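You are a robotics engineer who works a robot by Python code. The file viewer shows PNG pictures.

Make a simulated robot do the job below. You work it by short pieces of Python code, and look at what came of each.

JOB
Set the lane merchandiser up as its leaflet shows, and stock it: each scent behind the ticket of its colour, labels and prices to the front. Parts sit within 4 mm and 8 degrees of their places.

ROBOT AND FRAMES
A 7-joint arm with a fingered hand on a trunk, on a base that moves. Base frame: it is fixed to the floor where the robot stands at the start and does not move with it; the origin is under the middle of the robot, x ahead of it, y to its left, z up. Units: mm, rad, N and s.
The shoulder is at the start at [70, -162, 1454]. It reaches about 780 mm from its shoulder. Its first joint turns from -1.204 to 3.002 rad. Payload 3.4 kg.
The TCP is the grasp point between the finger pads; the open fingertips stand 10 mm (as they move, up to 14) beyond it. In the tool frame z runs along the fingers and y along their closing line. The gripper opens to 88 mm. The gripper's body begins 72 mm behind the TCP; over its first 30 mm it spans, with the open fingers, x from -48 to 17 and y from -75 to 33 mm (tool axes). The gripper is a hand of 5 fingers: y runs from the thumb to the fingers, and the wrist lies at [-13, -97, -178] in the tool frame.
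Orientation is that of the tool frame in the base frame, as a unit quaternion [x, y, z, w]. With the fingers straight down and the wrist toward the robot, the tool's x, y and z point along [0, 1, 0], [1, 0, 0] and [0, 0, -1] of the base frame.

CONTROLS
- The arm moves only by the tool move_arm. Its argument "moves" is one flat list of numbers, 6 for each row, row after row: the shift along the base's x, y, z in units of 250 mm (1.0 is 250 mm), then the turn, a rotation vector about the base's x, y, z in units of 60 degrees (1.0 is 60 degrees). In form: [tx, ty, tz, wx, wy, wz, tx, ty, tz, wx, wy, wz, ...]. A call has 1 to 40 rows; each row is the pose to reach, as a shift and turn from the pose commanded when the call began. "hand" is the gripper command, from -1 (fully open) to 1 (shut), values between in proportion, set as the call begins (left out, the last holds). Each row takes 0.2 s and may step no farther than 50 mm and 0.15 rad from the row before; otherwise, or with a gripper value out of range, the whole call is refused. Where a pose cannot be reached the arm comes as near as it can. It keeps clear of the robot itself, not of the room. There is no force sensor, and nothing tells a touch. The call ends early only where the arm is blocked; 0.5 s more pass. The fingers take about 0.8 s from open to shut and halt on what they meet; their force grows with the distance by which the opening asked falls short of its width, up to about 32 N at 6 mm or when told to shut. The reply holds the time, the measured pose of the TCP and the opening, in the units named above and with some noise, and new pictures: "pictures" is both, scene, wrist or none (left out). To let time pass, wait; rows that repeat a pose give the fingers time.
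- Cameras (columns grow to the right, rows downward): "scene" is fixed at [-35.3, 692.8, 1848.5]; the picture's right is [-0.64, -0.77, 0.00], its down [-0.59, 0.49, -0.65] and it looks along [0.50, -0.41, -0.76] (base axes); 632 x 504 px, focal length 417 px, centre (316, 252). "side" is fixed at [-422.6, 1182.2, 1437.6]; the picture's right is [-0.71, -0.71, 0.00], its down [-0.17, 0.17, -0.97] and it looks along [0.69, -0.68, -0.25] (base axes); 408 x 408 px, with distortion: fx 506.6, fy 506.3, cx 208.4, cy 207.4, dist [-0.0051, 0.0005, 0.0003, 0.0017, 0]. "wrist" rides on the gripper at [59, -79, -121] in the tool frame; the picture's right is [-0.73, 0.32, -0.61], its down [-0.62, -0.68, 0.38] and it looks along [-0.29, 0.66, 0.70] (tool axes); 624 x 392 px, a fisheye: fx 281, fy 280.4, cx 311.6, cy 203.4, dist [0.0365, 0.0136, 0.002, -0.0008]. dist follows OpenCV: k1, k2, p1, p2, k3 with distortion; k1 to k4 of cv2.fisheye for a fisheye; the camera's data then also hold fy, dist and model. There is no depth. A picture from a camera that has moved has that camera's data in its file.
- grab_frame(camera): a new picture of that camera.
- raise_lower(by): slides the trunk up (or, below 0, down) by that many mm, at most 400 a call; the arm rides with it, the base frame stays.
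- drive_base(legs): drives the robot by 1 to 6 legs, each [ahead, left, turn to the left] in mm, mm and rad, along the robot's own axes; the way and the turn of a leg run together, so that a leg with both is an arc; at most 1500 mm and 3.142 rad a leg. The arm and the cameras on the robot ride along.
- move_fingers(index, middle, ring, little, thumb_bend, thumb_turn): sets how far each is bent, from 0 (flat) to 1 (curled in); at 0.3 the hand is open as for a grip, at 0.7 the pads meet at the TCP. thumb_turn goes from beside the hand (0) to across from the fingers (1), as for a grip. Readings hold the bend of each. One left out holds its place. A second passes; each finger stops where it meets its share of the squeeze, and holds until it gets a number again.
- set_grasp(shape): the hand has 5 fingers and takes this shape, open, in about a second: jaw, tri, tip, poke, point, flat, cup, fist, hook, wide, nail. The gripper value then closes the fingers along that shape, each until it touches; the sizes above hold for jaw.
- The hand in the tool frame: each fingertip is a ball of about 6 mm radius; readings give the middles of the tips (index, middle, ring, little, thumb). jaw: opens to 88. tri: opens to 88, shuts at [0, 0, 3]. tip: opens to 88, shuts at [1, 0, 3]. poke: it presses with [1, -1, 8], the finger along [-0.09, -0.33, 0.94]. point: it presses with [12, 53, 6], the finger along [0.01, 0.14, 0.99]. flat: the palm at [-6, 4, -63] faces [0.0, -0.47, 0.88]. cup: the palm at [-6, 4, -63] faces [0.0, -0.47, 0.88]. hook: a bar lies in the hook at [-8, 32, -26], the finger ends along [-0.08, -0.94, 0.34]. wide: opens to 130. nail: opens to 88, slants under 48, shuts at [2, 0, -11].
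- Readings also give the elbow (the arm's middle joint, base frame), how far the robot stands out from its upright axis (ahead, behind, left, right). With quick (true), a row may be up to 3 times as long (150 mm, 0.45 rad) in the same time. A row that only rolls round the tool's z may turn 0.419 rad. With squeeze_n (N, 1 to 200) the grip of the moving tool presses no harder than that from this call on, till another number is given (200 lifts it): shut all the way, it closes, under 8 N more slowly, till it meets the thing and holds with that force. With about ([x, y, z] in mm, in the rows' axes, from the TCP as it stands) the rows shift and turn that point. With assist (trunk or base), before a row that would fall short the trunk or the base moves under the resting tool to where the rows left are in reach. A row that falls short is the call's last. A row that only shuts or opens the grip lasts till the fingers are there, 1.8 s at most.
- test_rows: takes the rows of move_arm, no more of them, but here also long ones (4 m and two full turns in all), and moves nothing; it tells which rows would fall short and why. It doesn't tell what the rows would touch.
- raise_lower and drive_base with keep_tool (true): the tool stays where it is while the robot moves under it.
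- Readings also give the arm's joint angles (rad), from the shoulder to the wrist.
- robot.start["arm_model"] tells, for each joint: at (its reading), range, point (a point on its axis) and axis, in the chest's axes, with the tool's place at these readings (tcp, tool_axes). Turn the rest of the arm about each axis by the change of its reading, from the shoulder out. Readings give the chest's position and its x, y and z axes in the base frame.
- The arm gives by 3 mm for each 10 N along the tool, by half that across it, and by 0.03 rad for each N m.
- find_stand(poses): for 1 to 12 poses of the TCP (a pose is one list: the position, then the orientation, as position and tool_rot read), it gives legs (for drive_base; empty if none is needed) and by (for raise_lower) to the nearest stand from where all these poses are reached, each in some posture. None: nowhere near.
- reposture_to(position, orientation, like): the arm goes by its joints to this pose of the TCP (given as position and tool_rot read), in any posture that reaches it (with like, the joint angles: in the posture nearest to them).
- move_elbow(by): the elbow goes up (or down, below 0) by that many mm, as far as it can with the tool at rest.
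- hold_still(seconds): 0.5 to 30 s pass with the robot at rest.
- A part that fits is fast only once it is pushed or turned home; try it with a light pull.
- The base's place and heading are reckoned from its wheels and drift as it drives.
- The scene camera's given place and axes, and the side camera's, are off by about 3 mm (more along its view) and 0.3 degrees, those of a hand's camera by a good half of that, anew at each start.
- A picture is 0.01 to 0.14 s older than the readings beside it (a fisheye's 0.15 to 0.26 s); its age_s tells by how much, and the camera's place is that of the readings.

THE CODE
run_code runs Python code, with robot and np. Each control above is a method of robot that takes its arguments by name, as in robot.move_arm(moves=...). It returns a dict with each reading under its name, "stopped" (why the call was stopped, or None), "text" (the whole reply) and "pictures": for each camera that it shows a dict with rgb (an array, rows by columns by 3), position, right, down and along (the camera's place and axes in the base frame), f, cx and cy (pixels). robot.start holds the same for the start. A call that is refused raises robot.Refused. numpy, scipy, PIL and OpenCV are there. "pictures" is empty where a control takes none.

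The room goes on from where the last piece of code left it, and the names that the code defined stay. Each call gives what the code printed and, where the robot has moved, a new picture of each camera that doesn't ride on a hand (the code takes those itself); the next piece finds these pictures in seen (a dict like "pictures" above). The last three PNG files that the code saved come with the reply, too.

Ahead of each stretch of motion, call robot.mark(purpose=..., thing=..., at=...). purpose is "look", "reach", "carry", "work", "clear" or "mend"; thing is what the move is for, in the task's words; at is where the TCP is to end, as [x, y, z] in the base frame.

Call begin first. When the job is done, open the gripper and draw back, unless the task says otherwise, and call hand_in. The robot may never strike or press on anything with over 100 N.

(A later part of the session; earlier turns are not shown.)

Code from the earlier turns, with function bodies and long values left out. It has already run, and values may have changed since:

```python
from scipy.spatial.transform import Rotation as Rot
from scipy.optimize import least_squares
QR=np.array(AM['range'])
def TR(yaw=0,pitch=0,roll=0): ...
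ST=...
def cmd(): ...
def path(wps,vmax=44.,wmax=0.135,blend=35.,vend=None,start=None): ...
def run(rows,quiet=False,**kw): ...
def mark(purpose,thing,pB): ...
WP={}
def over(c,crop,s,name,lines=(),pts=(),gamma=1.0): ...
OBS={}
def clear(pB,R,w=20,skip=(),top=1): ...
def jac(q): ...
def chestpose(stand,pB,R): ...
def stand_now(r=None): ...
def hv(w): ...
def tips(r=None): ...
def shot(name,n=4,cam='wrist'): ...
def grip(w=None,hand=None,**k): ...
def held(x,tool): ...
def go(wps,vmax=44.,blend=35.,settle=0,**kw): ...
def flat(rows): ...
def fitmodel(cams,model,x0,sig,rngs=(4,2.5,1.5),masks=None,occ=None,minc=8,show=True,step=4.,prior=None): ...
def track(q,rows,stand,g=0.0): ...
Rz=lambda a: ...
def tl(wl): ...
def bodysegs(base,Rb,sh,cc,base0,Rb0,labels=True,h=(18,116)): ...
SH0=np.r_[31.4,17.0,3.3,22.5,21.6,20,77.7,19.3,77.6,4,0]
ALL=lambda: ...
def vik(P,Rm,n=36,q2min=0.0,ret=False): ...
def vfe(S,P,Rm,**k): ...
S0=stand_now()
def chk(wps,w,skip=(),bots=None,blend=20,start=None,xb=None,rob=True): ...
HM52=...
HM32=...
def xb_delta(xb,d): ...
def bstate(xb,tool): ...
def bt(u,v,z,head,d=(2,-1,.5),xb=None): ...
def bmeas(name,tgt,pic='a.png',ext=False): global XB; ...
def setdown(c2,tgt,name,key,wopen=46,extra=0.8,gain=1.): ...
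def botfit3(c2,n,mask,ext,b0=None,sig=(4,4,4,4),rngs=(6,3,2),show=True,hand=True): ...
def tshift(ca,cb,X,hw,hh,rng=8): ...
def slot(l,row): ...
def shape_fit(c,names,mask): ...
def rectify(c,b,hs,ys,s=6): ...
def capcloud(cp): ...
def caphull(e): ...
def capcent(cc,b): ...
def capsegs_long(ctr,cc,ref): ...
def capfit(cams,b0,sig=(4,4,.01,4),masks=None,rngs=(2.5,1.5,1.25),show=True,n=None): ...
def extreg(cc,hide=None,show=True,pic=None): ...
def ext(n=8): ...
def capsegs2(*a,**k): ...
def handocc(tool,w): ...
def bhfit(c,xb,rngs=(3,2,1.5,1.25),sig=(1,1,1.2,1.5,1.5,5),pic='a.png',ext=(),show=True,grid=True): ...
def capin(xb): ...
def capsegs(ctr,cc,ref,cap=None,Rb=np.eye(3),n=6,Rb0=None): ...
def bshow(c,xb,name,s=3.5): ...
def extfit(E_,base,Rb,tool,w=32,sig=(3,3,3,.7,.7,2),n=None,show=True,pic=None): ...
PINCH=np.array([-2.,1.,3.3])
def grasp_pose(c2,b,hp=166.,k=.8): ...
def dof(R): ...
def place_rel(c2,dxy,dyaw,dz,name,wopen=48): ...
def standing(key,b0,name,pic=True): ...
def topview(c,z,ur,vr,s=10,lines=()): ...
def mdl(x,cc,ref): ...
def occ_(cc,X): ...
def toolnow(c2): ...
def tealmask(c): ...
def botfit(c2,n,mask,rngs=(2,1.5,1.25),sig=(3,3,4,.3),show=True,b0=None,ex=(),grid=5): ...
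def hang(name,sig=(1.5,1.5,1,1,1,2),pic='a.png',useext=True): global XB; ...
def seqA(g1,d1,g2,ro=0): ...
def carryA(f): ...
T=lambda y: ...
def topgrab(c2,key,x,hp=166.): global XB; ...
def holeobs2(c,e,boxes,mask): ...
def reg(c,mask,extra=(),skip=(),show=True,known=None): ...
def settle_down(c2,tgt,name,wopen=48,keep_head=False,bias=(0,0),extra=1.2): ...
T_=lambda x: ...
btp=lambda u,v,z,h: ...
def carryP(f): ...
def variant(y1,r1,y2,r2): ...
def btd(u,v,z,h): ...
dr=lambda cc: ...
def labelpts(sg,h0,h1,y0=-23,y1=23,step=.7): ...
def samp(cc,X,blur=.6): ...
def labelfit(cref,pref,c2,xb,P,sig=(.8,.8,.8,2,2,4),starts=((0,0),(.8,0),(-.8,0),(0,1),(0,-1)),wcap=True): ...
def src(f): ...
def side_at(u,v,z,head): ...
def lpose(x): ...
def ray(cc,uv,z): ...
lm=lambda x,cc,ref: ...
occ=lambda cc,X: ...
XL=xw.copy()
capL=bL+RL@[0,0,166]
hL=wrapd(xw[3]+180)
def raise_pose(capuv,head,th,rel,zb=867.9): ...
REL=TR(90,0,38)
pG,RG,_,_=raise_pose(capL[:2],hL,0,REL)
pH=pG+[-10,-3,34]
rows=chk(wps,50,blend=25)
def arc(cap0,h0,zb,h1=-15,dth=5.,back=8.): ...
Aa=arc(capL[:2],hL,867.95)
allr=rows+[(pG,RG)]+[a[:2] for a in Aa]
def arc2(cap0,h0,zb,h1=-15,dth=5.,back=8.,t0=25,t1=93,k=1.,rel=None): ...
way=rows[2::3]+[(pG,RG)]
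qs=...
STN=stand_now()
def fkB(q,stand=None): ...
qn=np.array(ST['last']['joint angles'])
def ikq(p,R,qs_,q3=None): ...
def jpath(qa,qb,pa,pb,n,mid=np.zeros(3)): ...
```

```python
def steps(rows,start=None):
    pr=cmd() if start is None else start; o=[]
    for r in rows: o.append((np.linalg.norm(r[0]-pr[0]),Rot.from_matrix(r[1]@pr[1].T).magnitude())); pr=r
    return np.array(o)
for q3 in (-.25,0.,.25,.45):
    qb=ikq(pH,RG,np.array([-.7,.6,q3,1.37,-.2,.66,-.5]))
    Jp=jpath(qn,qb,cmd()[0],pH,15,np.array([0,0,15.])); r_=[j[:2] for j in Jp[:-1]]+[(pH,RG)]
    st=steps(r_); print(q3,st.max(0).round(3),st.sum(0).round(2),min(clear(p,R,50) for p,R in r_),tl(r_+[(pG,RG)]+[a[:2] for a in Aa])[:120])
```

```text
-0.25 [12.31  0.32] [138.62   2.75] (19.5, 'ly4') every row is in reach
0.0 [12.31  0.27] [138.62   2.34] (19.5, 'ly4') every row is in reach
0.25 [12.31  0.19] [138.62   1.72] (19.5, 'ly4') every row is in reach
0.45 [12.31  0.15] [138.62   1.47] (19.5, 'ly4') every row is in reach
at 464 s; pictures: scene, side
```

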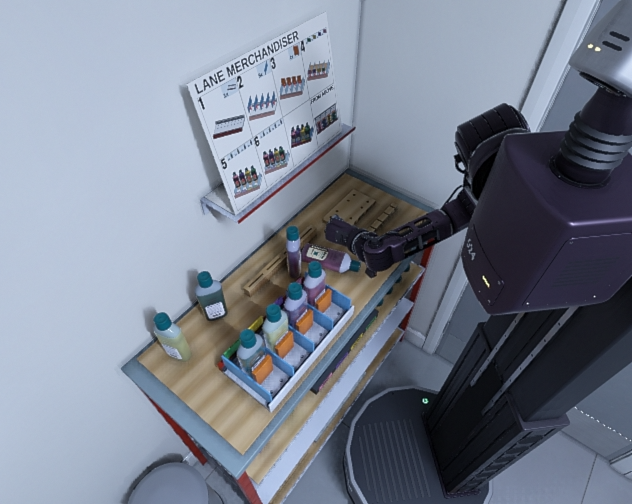

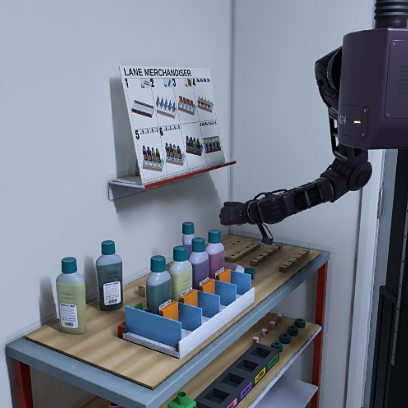

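```python
qb=ikq(pH,RG,np.array([-.7,.6,.3,1.37,-.6,.66,-.3]))
Jp=jpath(qn,qb,cmd()[0],pH,19,np.array([0,0,15.])); r_=[j[:2] for j in Jp[:-1]]+[(pH,RG)]
st=steps(r_); t_=tl(r_[::2]+[(pG,RG)]+[a[:2] for a in Aa]); print(st.max(0),t_)
assert st[:,1].max()<.148 and t_.startswith('every')
mark('mend','fallen rose bottle',pG)
run(r_+[r_[-1]],hand=hv(50))
c=shot('ly_h',6)
occ=lambda cc,X:False
xw2=fitmodel([c],lm,XL,(4,4,3,2,.5,2),rngs=(6,4,3,2,1.5),masks=[HM52],occ=occ,step=3); print('wrist',xw2,XL)
over(c,(0,0,624,392),2,'a.png',lines=[[s[0],s[1]] for s in lm(xw2,c,xw2)],gamma=.8)
print(tl([(pG,RG)]+[a[:2] for a in Aa]))
```

```text
[9.74 0.14] every row is in reach
t 469.1 p [480.3  10.  921.3] err [ 0.6 -0.   0.4] rot err [0.02 0.14 0.04] grip 48.7 stopped None
   q [-0.7   0.28  0.52  1.36 -1.06  0.85  0.02] elbow [ 187. -114. 1215.] chest [  76.  138. 1453.]
   fit n [57] med|r| [0.21] sd [0.42 0.32 0.21 0.32 0.22 0.32]
wrist [ 566.64   40.03  887.17 -162.74   -0.      2.44] [ 565.13   38.93  886.45 -161.79    0.28    0.11]
every row is in reach
at 469 s; pictures: scene, side, a.png
```

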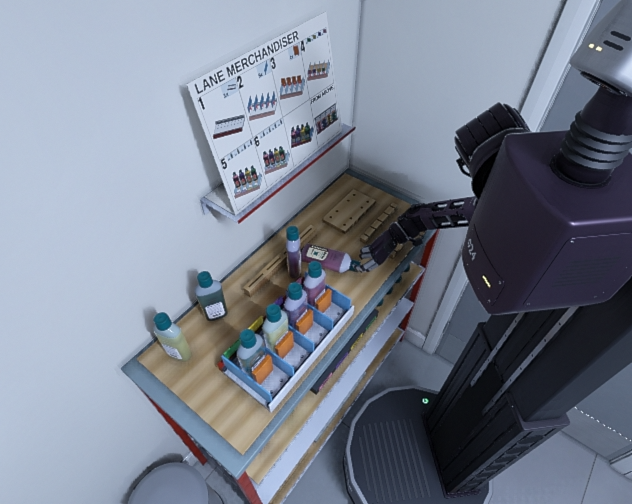

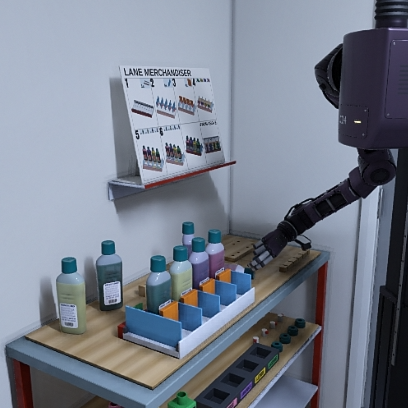

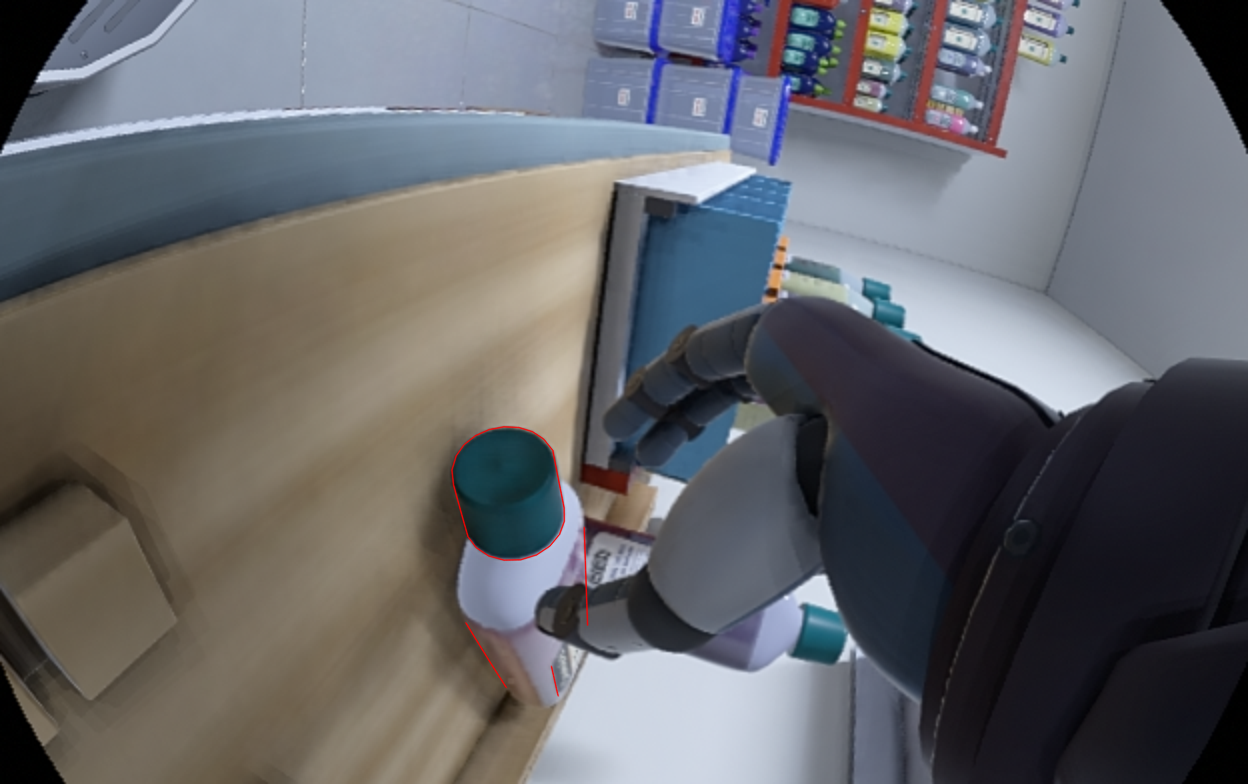

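```python
b2_,R2_=lpose(np.r_[xw2[:4],0,0]); capL2=b2_+R2_@[0,0,166]; print(capL2,c['tool'][0]-c['cmd'][0])
capG=capL2*.75+capL*.25; hL=18.2; zb=capG[2]-18.5
e_=np.array([np.cos(np.radians(hL)),np.sin(np.radians(hL))])
dcmd=(c['cmd'][0]-c['tool'][0])*.8
pG,RG,bG,RbG=raise_pose(capG[:2]+e_*1.0,hL,0,REL,zb); pG=pG+dcmd; print(pG)
mark('mend','fallen rose bottle',pG)
go([(pG+[-2,-.6,12],RG,14),(pG,RG,7)],blend=4,settle=1)
c1=shot('ly_g0',4)
over(c1,(160,130,400,370),4,'a.png',lines=[[s[0],s[1]] for s in lm(xw2,c1,xw2)],gamma=.8)
xw3=fitmodel([c1],lm,xw2,(2,2,2,1,.3,1),rngs=(3,2,1.5),masks=[HM52],occ=occ,step=3); b3_,R3_=lpose(xw3)
print(xw3,'cap in tool',c1['tool'][1].T@(b3_+R3_@[0,0,166]-c1['tool'][0]))
```

```text
[494.07  17.48 887.17] [ 2.83 -1.04  0.55]
[489.14  15.9  887.01]
t 470.4 p [488.8  17.4 887.3] err [-0.4  1.5  0.3] rot err [0.02 0.14 0.05] grip 48.7 stopped None
   q [-0.58  0.28  0.51  1.16 -1.05  0.9  -0.09] elbow [ 212.  -95. 1196.] chest [  76.  139. 1453.]
   fit n [34] med|r| [0.19] sd [0.78 0.65 0.36 0.34 0.21 0.84]
[ 565.06   39.43  887.06 -162.83   -0.33    3.46] cap in tool [-2.19 -0.69  1.71]
at 470 s; pictures: scene, side, a.png
```

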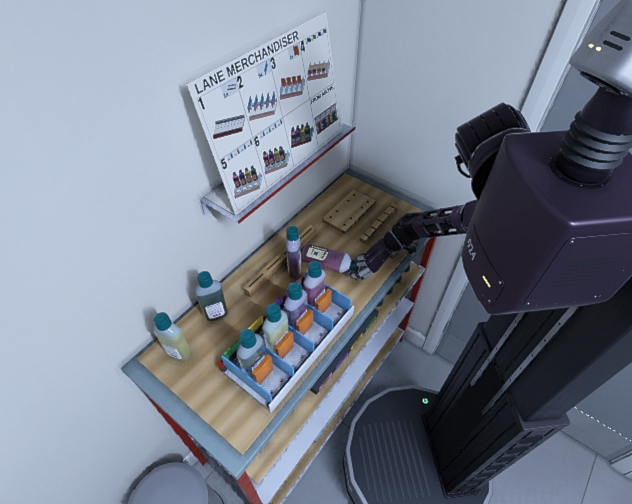

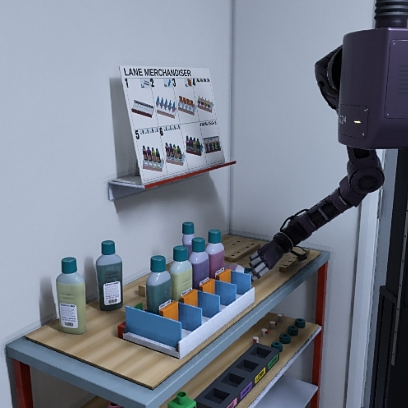

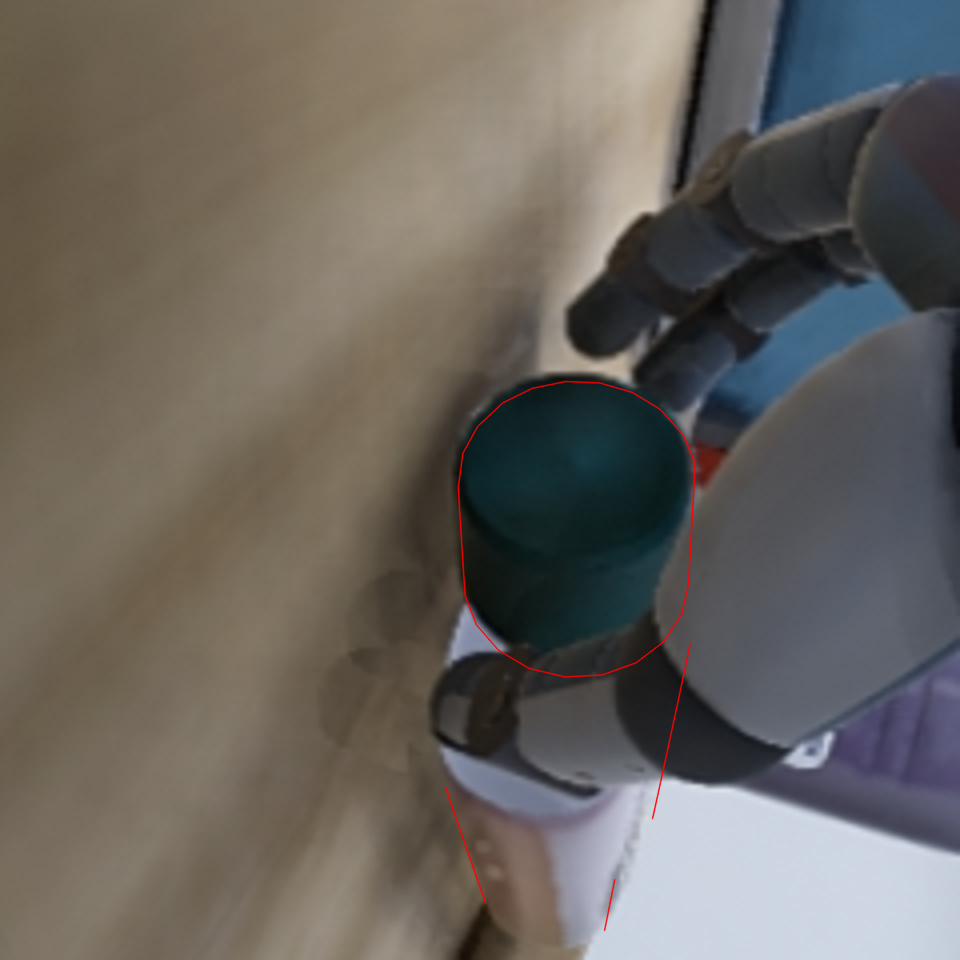

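```python
grip(hand=1,squeeze_n=22)
c1=shot('ly_g1',4)
xw4=fitmodel([c1],lm,xw3,(2,2,2,1,.3,1),rngs=(3,2,1.5),masks=[HM32],occ=occ,step=3); b4_,R4_=lpose(xw4)
print(xw4,'cap in tool',c1['tool'][1].T@(b4_+R4_@[0,0,166]-c1['tool'][0]))
over(c1,(160,130,400,370),4,'a.png',lines=[[s[0],s[1]] for s in lm(xw4,c1,xw4)],gamma=.8)
for k,v in WP.items():
    l=v.get('last')
    if l is not None and 24<l.get('opening',l.get('grip',0))<31:
        try:
            T_=np.array(l['fingertips']) if 'fingertips' in l else None
        except Exception as e: T_=None
        print(k,l.get('opening'),{kk:vv for kk,vv in l.items() if 'bend' in kk})
print(ST['last'].keys())
```

```text
tips [[6.7, 19.2, 2.8], [-7.6, 20.0, 2.9], [-21.8, -6.6, -50.8], [-29.7, -7.1, -55.4], [0.9, -19.8, 1.1]] bend [0.58, 0.58, 0.98, 0.99, 0.57, 1.0] w 25.4
   fit n [35] med|r| [0.19] sd [1.04 0.69 0.21 0.42 0.21 0.51]
[ 565.83   40.63  887.19 -164.22    0.17    4.55] cap in tool [-3.66  2.17  1.78]
dict_keys(['stopped', 'text', 'time_s', 'position', 'tool_rot', 'grip_width', 'shape', 'bend', 'fingertips', 'joint angles', 'elbow', "joints allow a turn about the tool's z of", 'trunk travel left (down, up)', 'robot x, y, heading', 'stands out', 'chest position', 'chest axes', 'pictures'])
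at 472 s; pictures: scene, side, a.png
```

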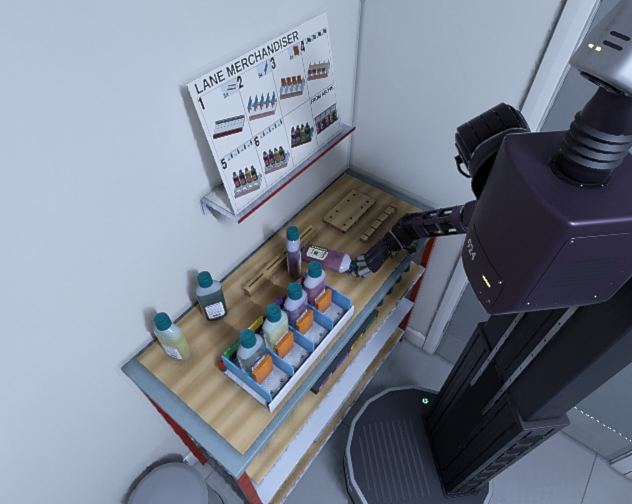

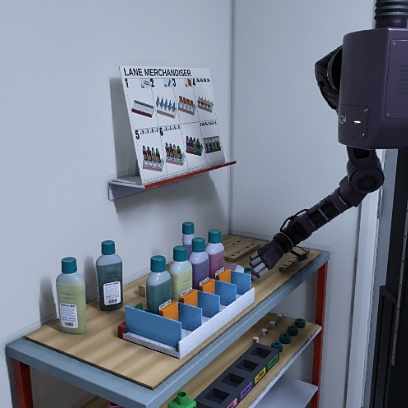

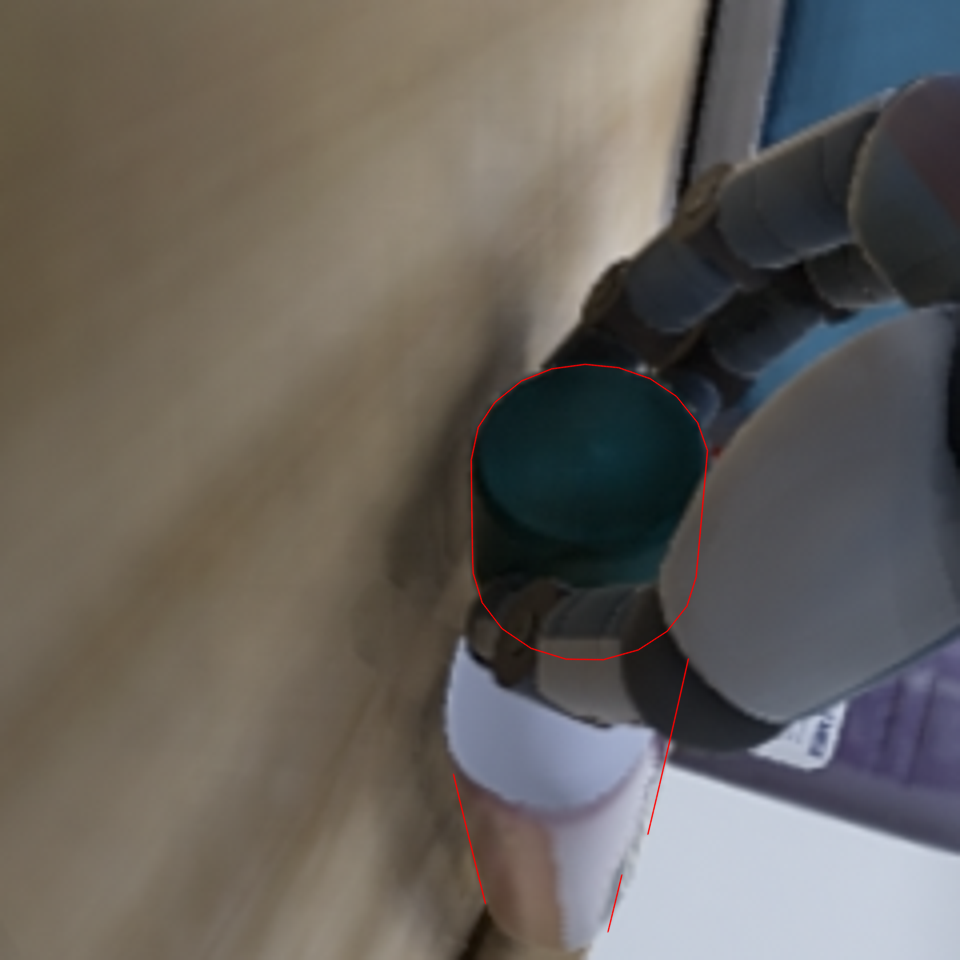

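```python
from scipy.spatial.transform import Rotation as Rot
for k,v in WP.items():
    l=v.get('last')
    if l is not None and 22<l.get('grip_width',0)<31:
        T_=(np.array(l['fingertips'])-np.array(l['position']))@Rot.from_quat(l['tool_rot']).as_matrix()
        print(k,l['grip_width'],l['bend'],T_[[0,1,4]].round(1).tolist())
pc,Rc=cmd()
Aa=arc2(capG[:2]+e_*1.0,hL,zb,h1=-15); off=pc-Aa[0][0]; print(off)
Ar=[(a[0]+off,a[1]) for a in Aa[1:]]
print(steps(Ar).max(0),tl(Ar))
```

```text
s1 23.0 [0.59, 0.59, 1.0, 1.0, 0.56, 1.0] [[740.8, -453.6, 876.0], [755.3, -452.0, 872.4], [752.9, -491.1, 873.2]]
d1 23.0 [0.59, 0.59, 1.0, 1.0, 0.56, 1.0] [[740.8, -453.6, 876.0], [755.3, -452.0, 872.4], [752.9, -491.1, 873.2]]
v1 22.2 [0.6, 0.6, 0.95, 0.96, 0.6, 1.0] [[-143.9, -693.6, 915.0], [-136.8, -705.5, 913.8], [-171.6, -715.3, 913.8]]
v1s 22.2 [0.6, 0.6, 0.95, 0.96, 0.6, 1.0] [[-143.9, -693.6, 915.0], [-136.8, -705.5, 913.8], [-171.6, -715.3, 913.8]]
v1d 22.2 [0.6, 0.6, 0.95, 0.96, 0.6, 1.0] [[-143.9, -693.6, 915.0], [-136.8, -705.5, 913.8], [-171.6, -715.3, 913.8]]
v2 22.2 [0.6, 0.6, 0.95, 0.96, 0.6, 1.0] [[-294.0, -619.2, 879.6], [-297.5, -632.5, 877.4], [-328.9, -615.3, 882.5]]
h1 22.2 [0.6, 0.6, 0.95, 0.96, 0.6, 1.0] [[-467.0, -286.3, 959.1], [-480.5, -289.9, 959.7], [-480.2, -253.7, 961.0]]
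k1 23.1 [0.6, 0.61, 0.95, 0.97, 0.59, 1.0] [[-142.4, -553.4, 938.8], [-148.8, -566.7, 938.8], [-177.3, -545.9, 940.3]]
pa1 26.8 [0.57, 0.57, 0.95, 0.96, 0.59, 1.0] [[145.9, -589.2, 977.8], [148.1, -604.3, 978.9], [107.2, -603.3, 978.1]]
s 28.2 [0.57, 0.58, 0.96, 0.97, 0.57, 1.0] [[-366.9, -458.4, 923.9], [-364.2, -472.5, 924.0], [-405.4, -473.3, 924.8]]
w 28.2 [0.57, 0.58, 0.96, 0.97, 0.57, 1.0] [[-366.9, -458.4, 923.9], [-364.2, -472.5, 924.0], [-405.4, -473.3, 924.8]]
hC 28.7 [0.57, 0.57, 0.95, 0.96, 0.57, 1.0] [[240.1, -600.8, 967.5], [242.9, -614.9, 967.5], [201.7, -615.7, 969.5]]
hD 29.3 [0.58, 0.57, 0.95, 0.96, 0.56, 1.0] [[239.8, -651.4, 972.0], [242.5, -666.3, 972.4], [201.4, -666.6, 973.7]]
hB 27.4 [0.57, 0.57, 0.95, 0.96, 0.58, 1.0] [[138.8, -651.9, 969.2], [141.6, -665.7, 968.0], [99.8, -667.0, 970.1]]
hY 23.4 [0.59, 0.59, 0.95, 0.96, 0.59, 1.0] [[110.2, -656.6, 947.6], [113.0, -671.7, 948.0], [75.5, -670.0, 952.8]]
rY4 24.6 [0.58, 0.58, 0.95, 0.97, 0.59, 1.0] [[633.4, 32.4, 834.6], [648.5, 34.8, 834.8], [646.1, -4.3, 832.3]]
sY1 24.6 [0.58, 0.58, 0.95, 0.96, 0.59, 1.0] [[-560.2, -150.9, 906.1], [-575.1, -154.3, 907.4], [-575.1, -115.1, 908.6]]
rP4 24.5 [0.58, 0.58, 0.96, 0.97, 0.59, 1.0] [[537.4, 27.9, 895.4], [551.3, 30.8, 896.7], [552.6, -8.0, 892.2]]
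sP1 24.7 [0.58, 0.58, 0.95, 0.96, 0.59, 1.0] [[-618.4, -153.2, 856.4], [-632.3, -156.1, 856.1], [-633.5, -117.1, 857.0]]
wL 28.2 [0.57, 0.58, 0.96, 0.97, 0.57, 1.0] [[-366.9, -458.4, 923.9], [-364.2, -472.5, 924.0], [-405.4, -473.3, 924.8]]
sG1 25.8 [0.58, 0.58, 0.95, 0.96, 0.59, 1.0] [[-688.1, -155.6, 808.6], [-702.5, -158.5, 805.4], [-702.8, -118.0, 807.1]]
sP 24.5 [0.58, 0.58, 0.95, 0.96, 0.59, 1.0] [[582.9, 92.7, 888.2], [596.4, 95.2, 887.7], [596.2, 56.6, 886.4]]
ggB 22.7 [0.59, 0.58, 1.0, 1.0, 0.56, 1.0] [[831.8, -413.3, 839.3], [845.6, -413.7, 835.6], [839.3, -453.3, 838.4]]
pgB 23.0 [0.59, 0.59, 1.0, 1.0, 0.56, 1.0] [[740.8, -453.6, 876.0], [755.3, -452.0, 872.4], [752.9, -491.1, 873.2]]
gyB 23.5 [0.58, 0.59, 1.0, 1.0, 0.56, 1.0] [[1149.8, -535.4, -238.2], [1153.6, -542.0, -248.1], [1147.8, -576.1, -227.4]]
pyB 22.7 [0.58, 0.59, 1.0, 1.0, 0.55, 1.0] [[1115.9, 403.6, -247.9], [1115.3, 417.8, -249.7], [1125.9, 406.8, -287.8]]
gy2 26.7 [0.58, 0.59, 0.98, 0.99, 0.56, 1.0] [[280.1, -533.9, 1046.3], [295.9, -539.1, 1046.9], [276.2, -574.8, 1047.8]]
py2 24.0 [0.59, 0.59, 1.0, 1.0, 0.57, 1.0] [[595.9, 124.1, 1038.7], [605.0, 136.3, 1038.9], [634.2, 109.7, 1039.7]]
mb3 25.7 [0.6, 0.6, 1.0, 1.0, 0.55, 1.0] [[643.8, 79.1, 1041.6], [651.7, 93.1, 1042.5], [682.6, 67.3, 1041.8]]
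pp1 23.2 [0.59, 0.61, 1.0, 1.0, 0.56, 1.0] [[375.5, -399.1, 1055.5], [390.2, -401.9, 1055.4], [378.3, -438.1, 1056.5]]
pkA 25.0 [0.58, 0.58, 1.0, 1.0, 0.55, 1.0] [[1098.1, -244.0, -330.4], [1099.7, -241.1, -344.2], [1098.1, -281.4, -344.8]]
pinkB_g 27.8 [0.58, 0.59, 0.96, 0.97, 0.56, 1.0] [[1210.8, 194.0, -244.2], [1216.2, 197.4, -257.0], [1219.8, 158.0, -264.6]]
ly_g1 25.4 [0.58, 0.58, 0.98, 0.99, 0.57, 1.0] [[972.7, 144.7, 193.0], [980.1, 152.5, 183.5], [989.0, 113.6, 175.0]]
[-2.27  0.83 -0.44]
[14.21  0.11] every row is in reach
at 472 s; pictures: scene, side
```

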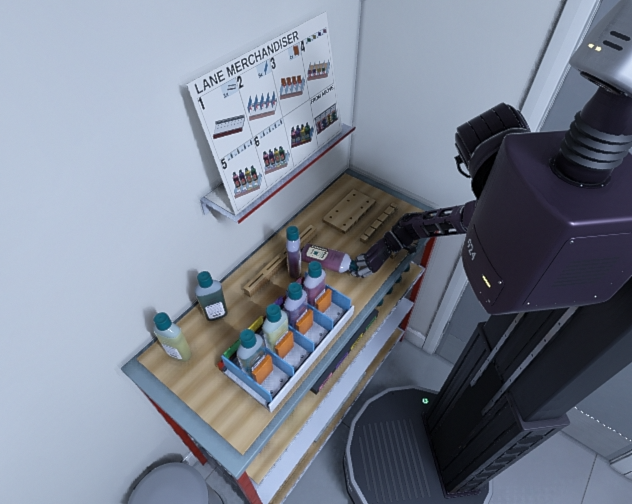

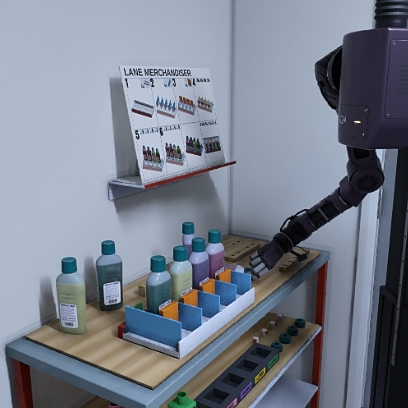

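```python
r=robot.grab_frame(camera='wrist'); print(r['text'][:900])
```

```text
taken
at 472 s; pictures: none, as the robot has not moved
```

```python
for k in list(OBS):
    if k.startswith('ly'): OBS.pop(k)
mark('mend','fallen rose bottle',Ar[-1][0])
r=run(Ar[:5]); tips()
c1=shot('ly_r1',4)
XB=np.r_[c1['tool'][1].T@np.zeros(3),0,0,0]
cg=WP['ly_g1']; bq,Rq=lpose(np.r_[xw4[:3],-162.5,0,0]); bq=b4_+R4_@[0,0,166]-Rq@[0,0,166]
XB=np.r_[cg['tool'][1].T@(bq-cg['tool'][0]),np.degrees(Rot.from_matrix(cg['tool'][1].T@Rq).as_rotvec())]
X_=bhfit(c1,XB,grid=False,rngs=(4,3,2,1.5),sig=(1.5,1.5,1.5,2,2,2),pic='a.png'); print(capin(XB),capin(X_),held(X_,c1['tool'])[0])
```

```text
t 473.6 p [487.8  15.8 932.9] err [0.6 0.5 0.5] rot err [ 0.08 -0.   -0.1 ] grip 24.1 stopped None
   q [-0.8   0.52  0.35  1.54 -1.2   0.66  0.55] elbow [ 232. -161. 1251.] chest [  78.  138. 1453.]
   tips [[7.6, 18.5, 3.6], [-7.1, 19.3, 3.0], [-21.0, -5.6, -54.1], [-30.3, -4.9, -58.6], [0.9, -19.8, 1.1]] bend [0.59, 0.57, 1.0, 1.0, 0.57, 1.0] w 24.1
   fit n [27] med|r| [0.17] sd [0.4  0.73 1.15 0.49 0.33 0.93]
   change in hand [-0.   -0.92  0.27 -1.69  0.4  -0.11]
[-3.7  2.2  1.8] [-3.5  1.2  1.6] [645.27  59.4  887.58]
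at 474 s; pictures: scene, side, a.png
```

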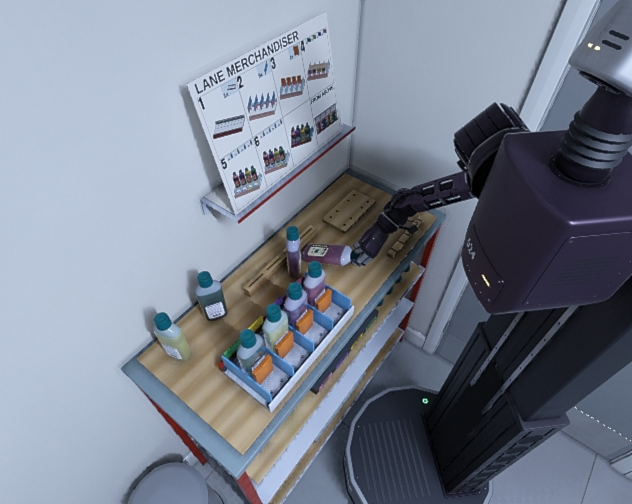

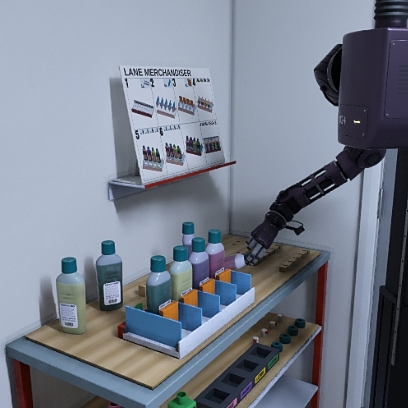

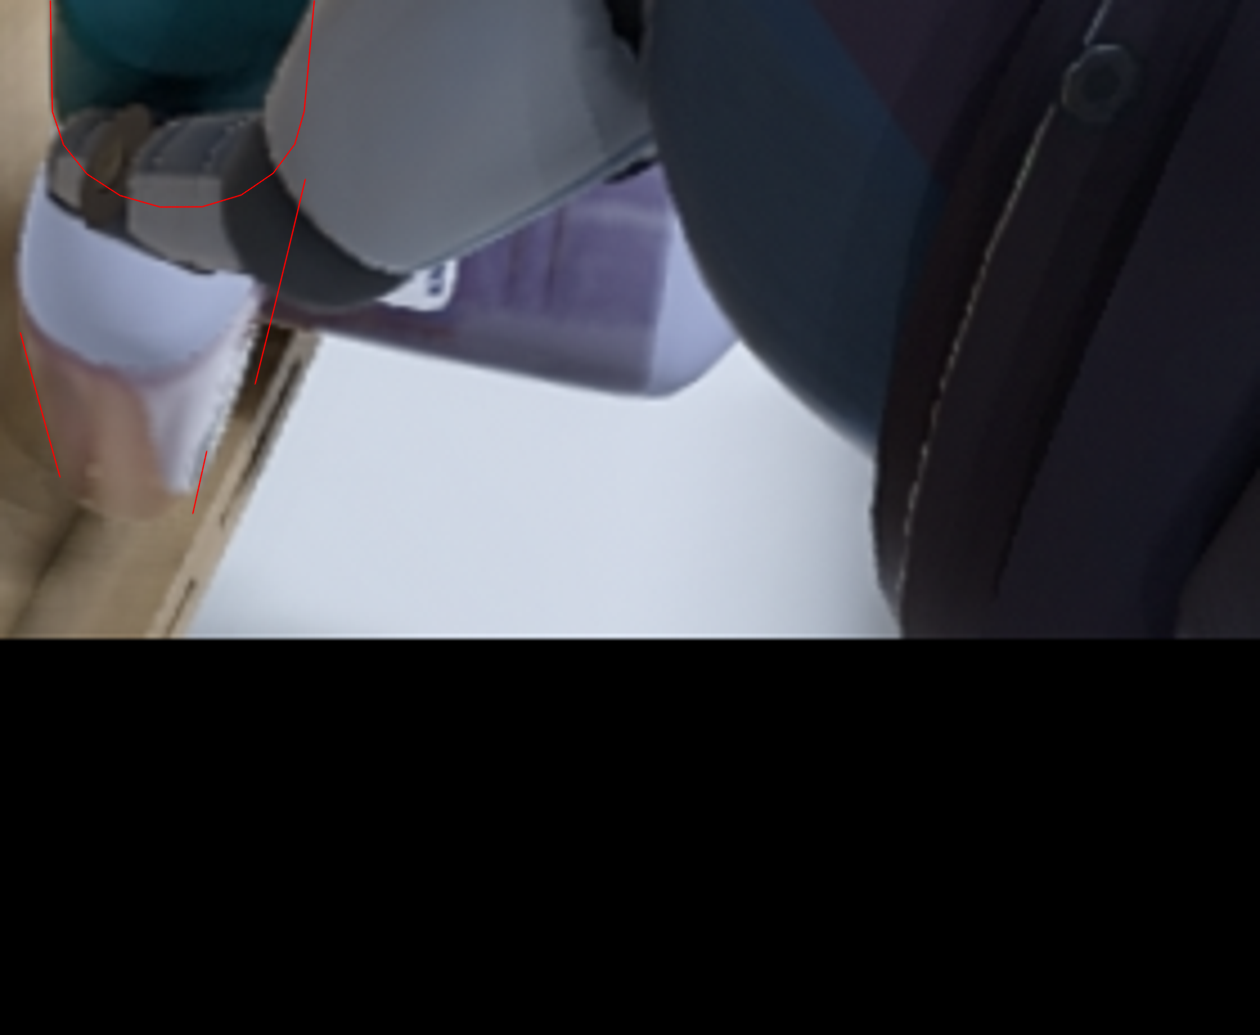

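```python
XB=X_
rest=Ar[5:]; t_=tl(rest); print(t_); assert t_.startswith('every')
r=run(rest+[rest[-1]]); tips()
c=shot('ly_up',6); E_=ext(10)
print(bstate(XB,c['tool']))
X_=bhfit(c,XB,grid=False,rngs=(4,3,2,1.5),sig=(1.5,1.5,1.5,2,2,2),pic=None); print(capin(X_),bstate(X_,c['tool']))
b_,Rb=held(X_,c['tool'])
over(c,(140,120,420,392),4,'a.png',lines=[[s[0],s[1]] for s in bodysegs(b_,Rb,SH0,c,b_,Rb)+capsegs(b_,c,b_,Rb=Rb)],gamma=.8)
s=extfit(E_,b_-[2,0,2],Rb,c['tool'],w=32,sig=(4,4,3,2,2,3),pic='c.png'); print(s)
```

```text
every row is in reach
t 477.0 p [ 481.1   54.6 1041.9] err [ 0.9  0.7 -0.5] rot err [-0.19  0.11  0.28] grip 23.9 stopped None
   q [-0.7   1.11  0.13  1.51 -0.9   1.05  2.09] elbow [ 389. -169. 1332.] chest [  79.  138. 1456.]
   tips [[6.9, 17.0, 3.0], [-9.2, 20.3, 2.9], [-20.4, -3.9, -55.3], [-31.0, -5.2, -60.4], [-1.1, -20.0, 2.1]] bend [0.6, 0.58, 1.0, 1.0, 0.58, 1.0] w 23.9
[480.01  47.52 872.97 -14.88   0.96   2.55]
   fit n [12] med|r| [0.28] sd [0.52 1.28 1.49 1.28 0.46 1.71]
   change in hand [ 0.98  0.16 -0.03 -0.84  0.63 -0.46]
[-4.3  1.4  1. ] [478.61  45.55 873.08 -15.37   1.78   3.2 ]
   fit n [48, 47] med|r| [0.2, 0.16] sd [0.58 0.97 0.64 0.65 0.41 0.53]
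[458.86  58.27 875.57 -14.17   8.15  -1.13]
at 477 s; pictures: scene, side, a.png, c.png
```

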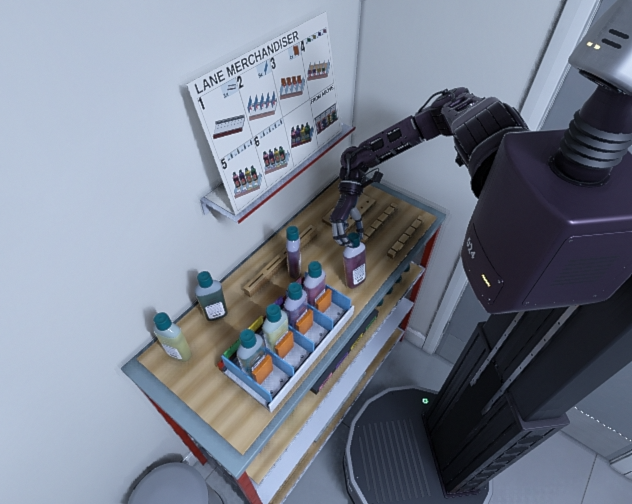

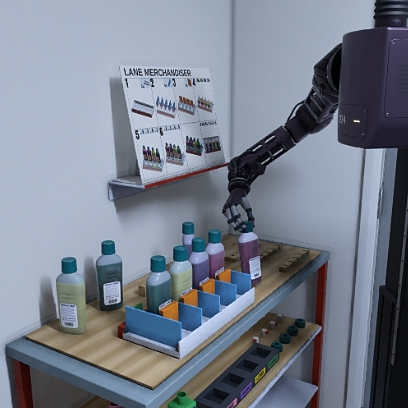

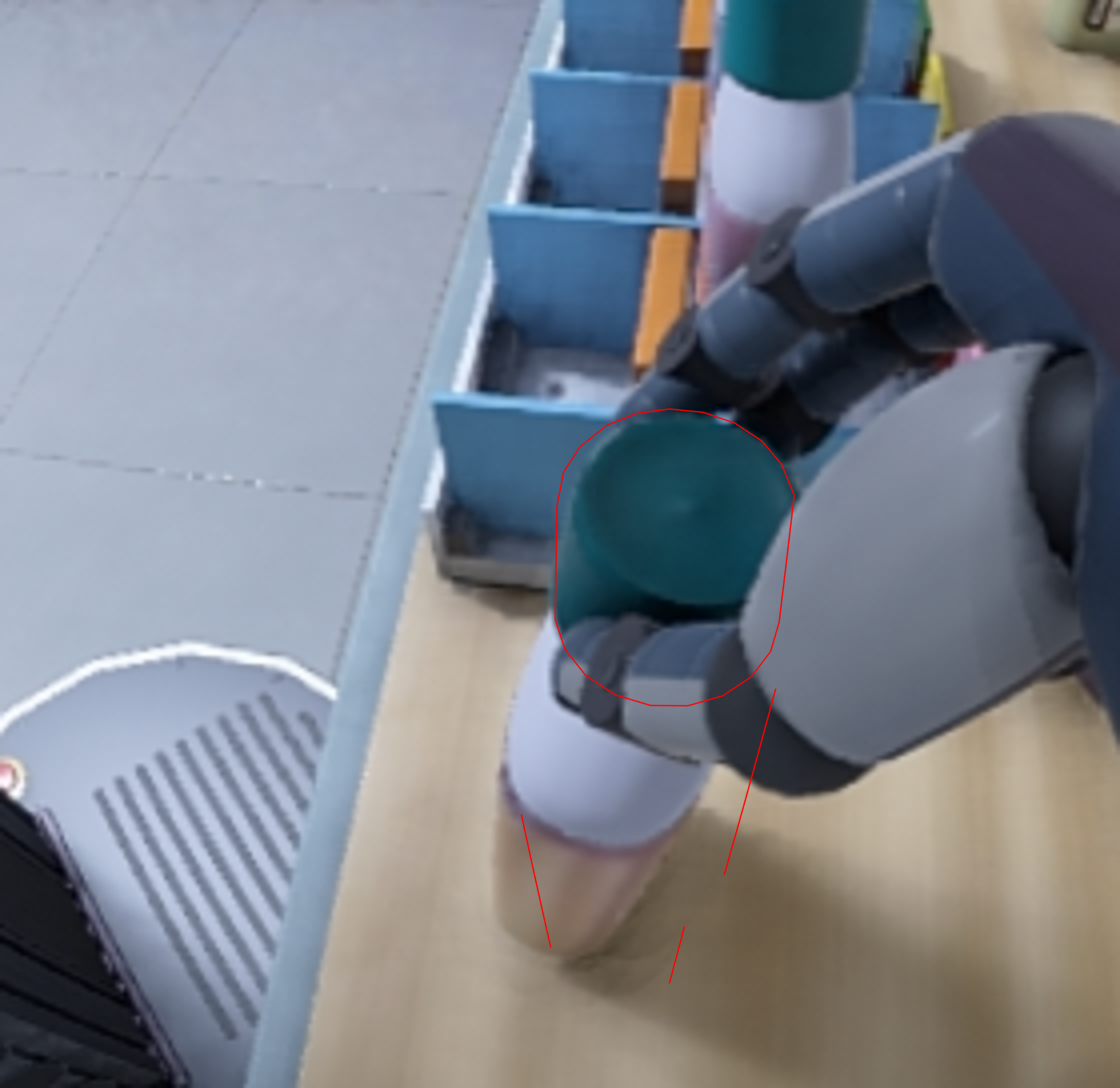

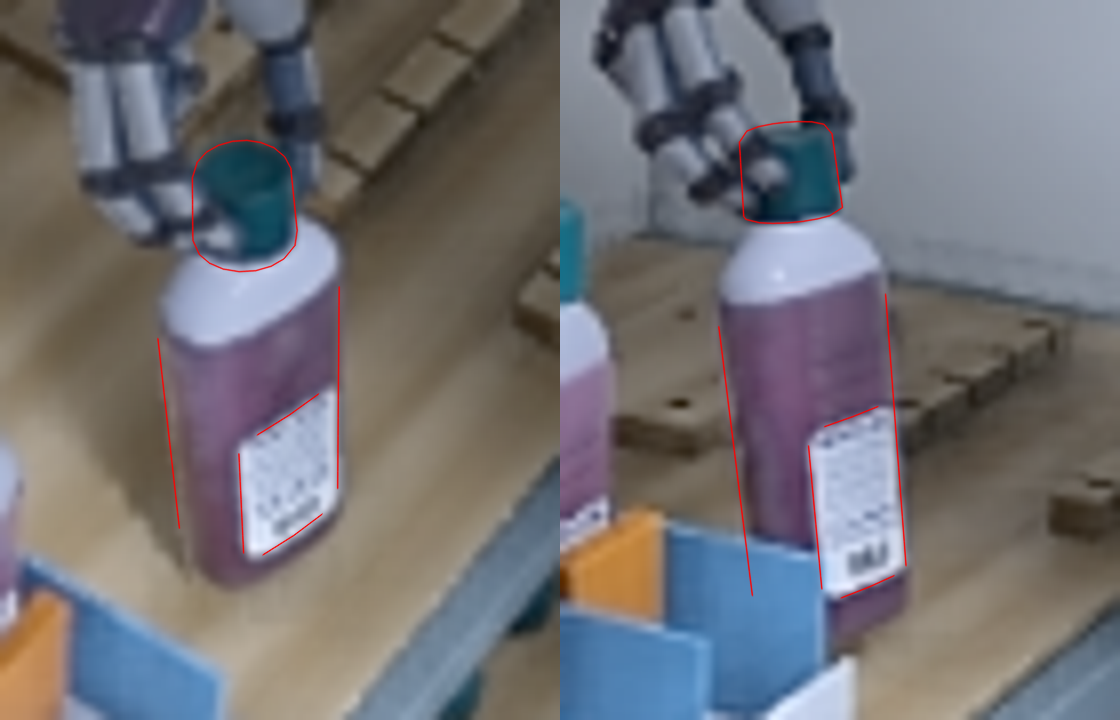

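```python
def spose(s):
    t=np.sin(np.radians(s[4:6])); ez=np.r_[t,np.sqrt(1-t@t)]; a=np.radians(s[3]); ex=np.array([np.cos(a),np.sin(a),0]); ex[2]=-(ex[:2]@ez[:2])/ez[2]; ex/=np.linalg.norm(ex)
    return np.array(s[:3]),np.c_[ex,np.cross(ez,ex),ez]
s=extfit(E_,*spose(s),c['tool'],w=32,sig=(4,4,3,3,3,3),pic='c.png'); print(s)
b_,Rb=spose(s); cap=b_+Rb@[0,0,166]; print('cap',cap,'tool',c['tool'][0],'cap in tool',c['tool'][1].T@(cap-c['tool'][0]))
dz_=np.cross(Rb[:,2],[0,0,1.]); ang=np.arcsin(np.linalg.norm(dz_)); dz_/=np.linalg.norm(dz_)
p0,R0=cmd(); Rn=Rot.from_rotvec(dz_*ang*1.15).as_matrix()@R0
drop=cap[2]-166-(864.5+4); pn=p0+R0@PINCH-Rn@PINCH-[0,0,drop]; print(np.degrees(ang),drop,pn)
rows=chk([(pn,Rn,5)],32)
```

```text
fit n [49, 49] med|r| [0.21, 0.17] sd [0.58 0.98 0.61 0.56 0.34 0.52]
[457.42  60.25 875.47 -13.98   8.96  -2.08]
cap [ 483.27   54.23 1039.33] tool [ 480.75   54.17 1042.15] cap in tool [-3.65  0.7   0.72]
9.202140697692103 4.833628283990038 [ 479.53   54.04 1037.57]
rows 12 hand (39.8, 'shelf') at row 0, ik 0.32 at row 0 forearm axis (91, 'shelf') | every row is in reach
at 477 s; pictures: scene, side, c.png
```

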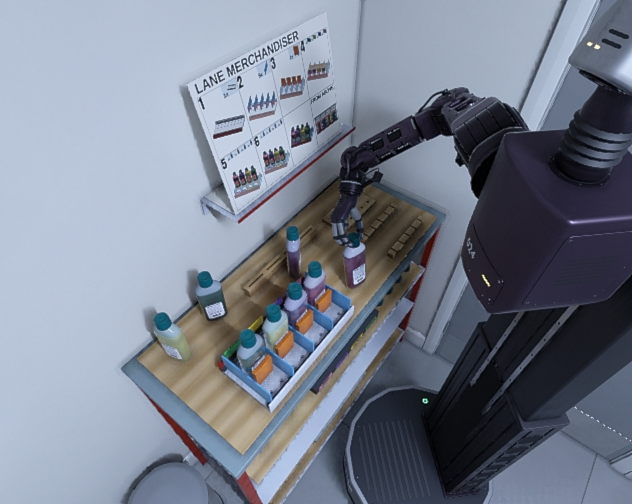

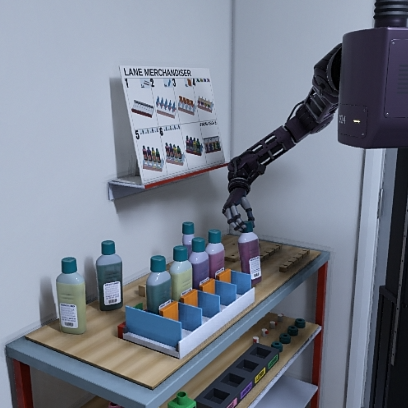

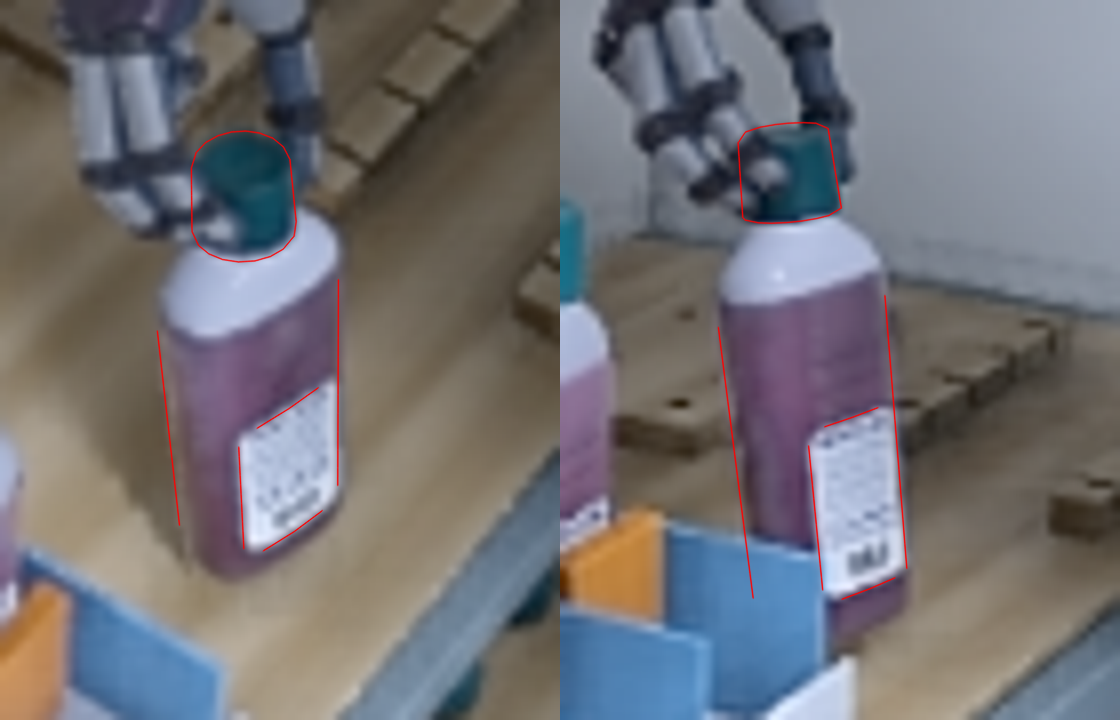

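```python
mark('mend','fallen rose bottle',pn)
rv=Rot.from_matrix(Rn@R0.T).as_rotvec()
rows=[(p0+(pn-p0)*t**2,Rot.from_rotvec(rv*t).as_matrix()@R0) for t in (.15,.4,.7,.9,1,1)]
run(rows); tips()
c=shot('ly_up2',6); E_=ext(10)
s0=np.r_[cap[:2]-[1,0],868.5,-14,0,0]
s=extfit(E_,*spose(s0),c['tool'],w=32,sig=(4,4,3,3,3,3),show=False); s=extfit(E_,*spose(s),c['tool'],w=32,sig=(4,4,3,3,3,3),pic='c.png'); print(s)
b_,Rb=spose(s); cap=b_+Rb@[0,0,166]; print('cap',cap,'tool',c['tool'][0],'cap in tool',c['tool'][1].T@(cap-c['tool'][0]))
```

```text
t 478.5 p [ 480.1   54.7 1039. ] err [0.6 0.7 1.4] rot err [ 0.1  -0.12 -0.2 ] grip 23.8 stopped None
   q [-0.88  1.1   0.26  1.68 -1.    0.84  2.09] elbow [ 374. -186. 1350.] chest [  79.  138. 1456.]
   tips [[6.9, 17.0, 3.0], [-9.2, 20.3, 2.9], [-20.4, -3.9, -55.3], [-31.0, -5.2, -60.4], [-1.1, -20.0, 2.1]] bend [0.6, 0.57, 1.0, 1.0, 0.58, 1.0] w 23.8
   fit n [41, 41] med|r| [0.18, 0.18] sd [0.55 1.04 0.6  0.57 0.31 0.58]
[482.21  55.84 868.35 -15.2    0.92  -0.94]
cap [ 484.88   53.12 1034.31] tool [ 480.06   55.21 1038.64] cap in tool [-6.61 -0.79  1.45]
at 479 s; pictures: scene, side, c.png
```

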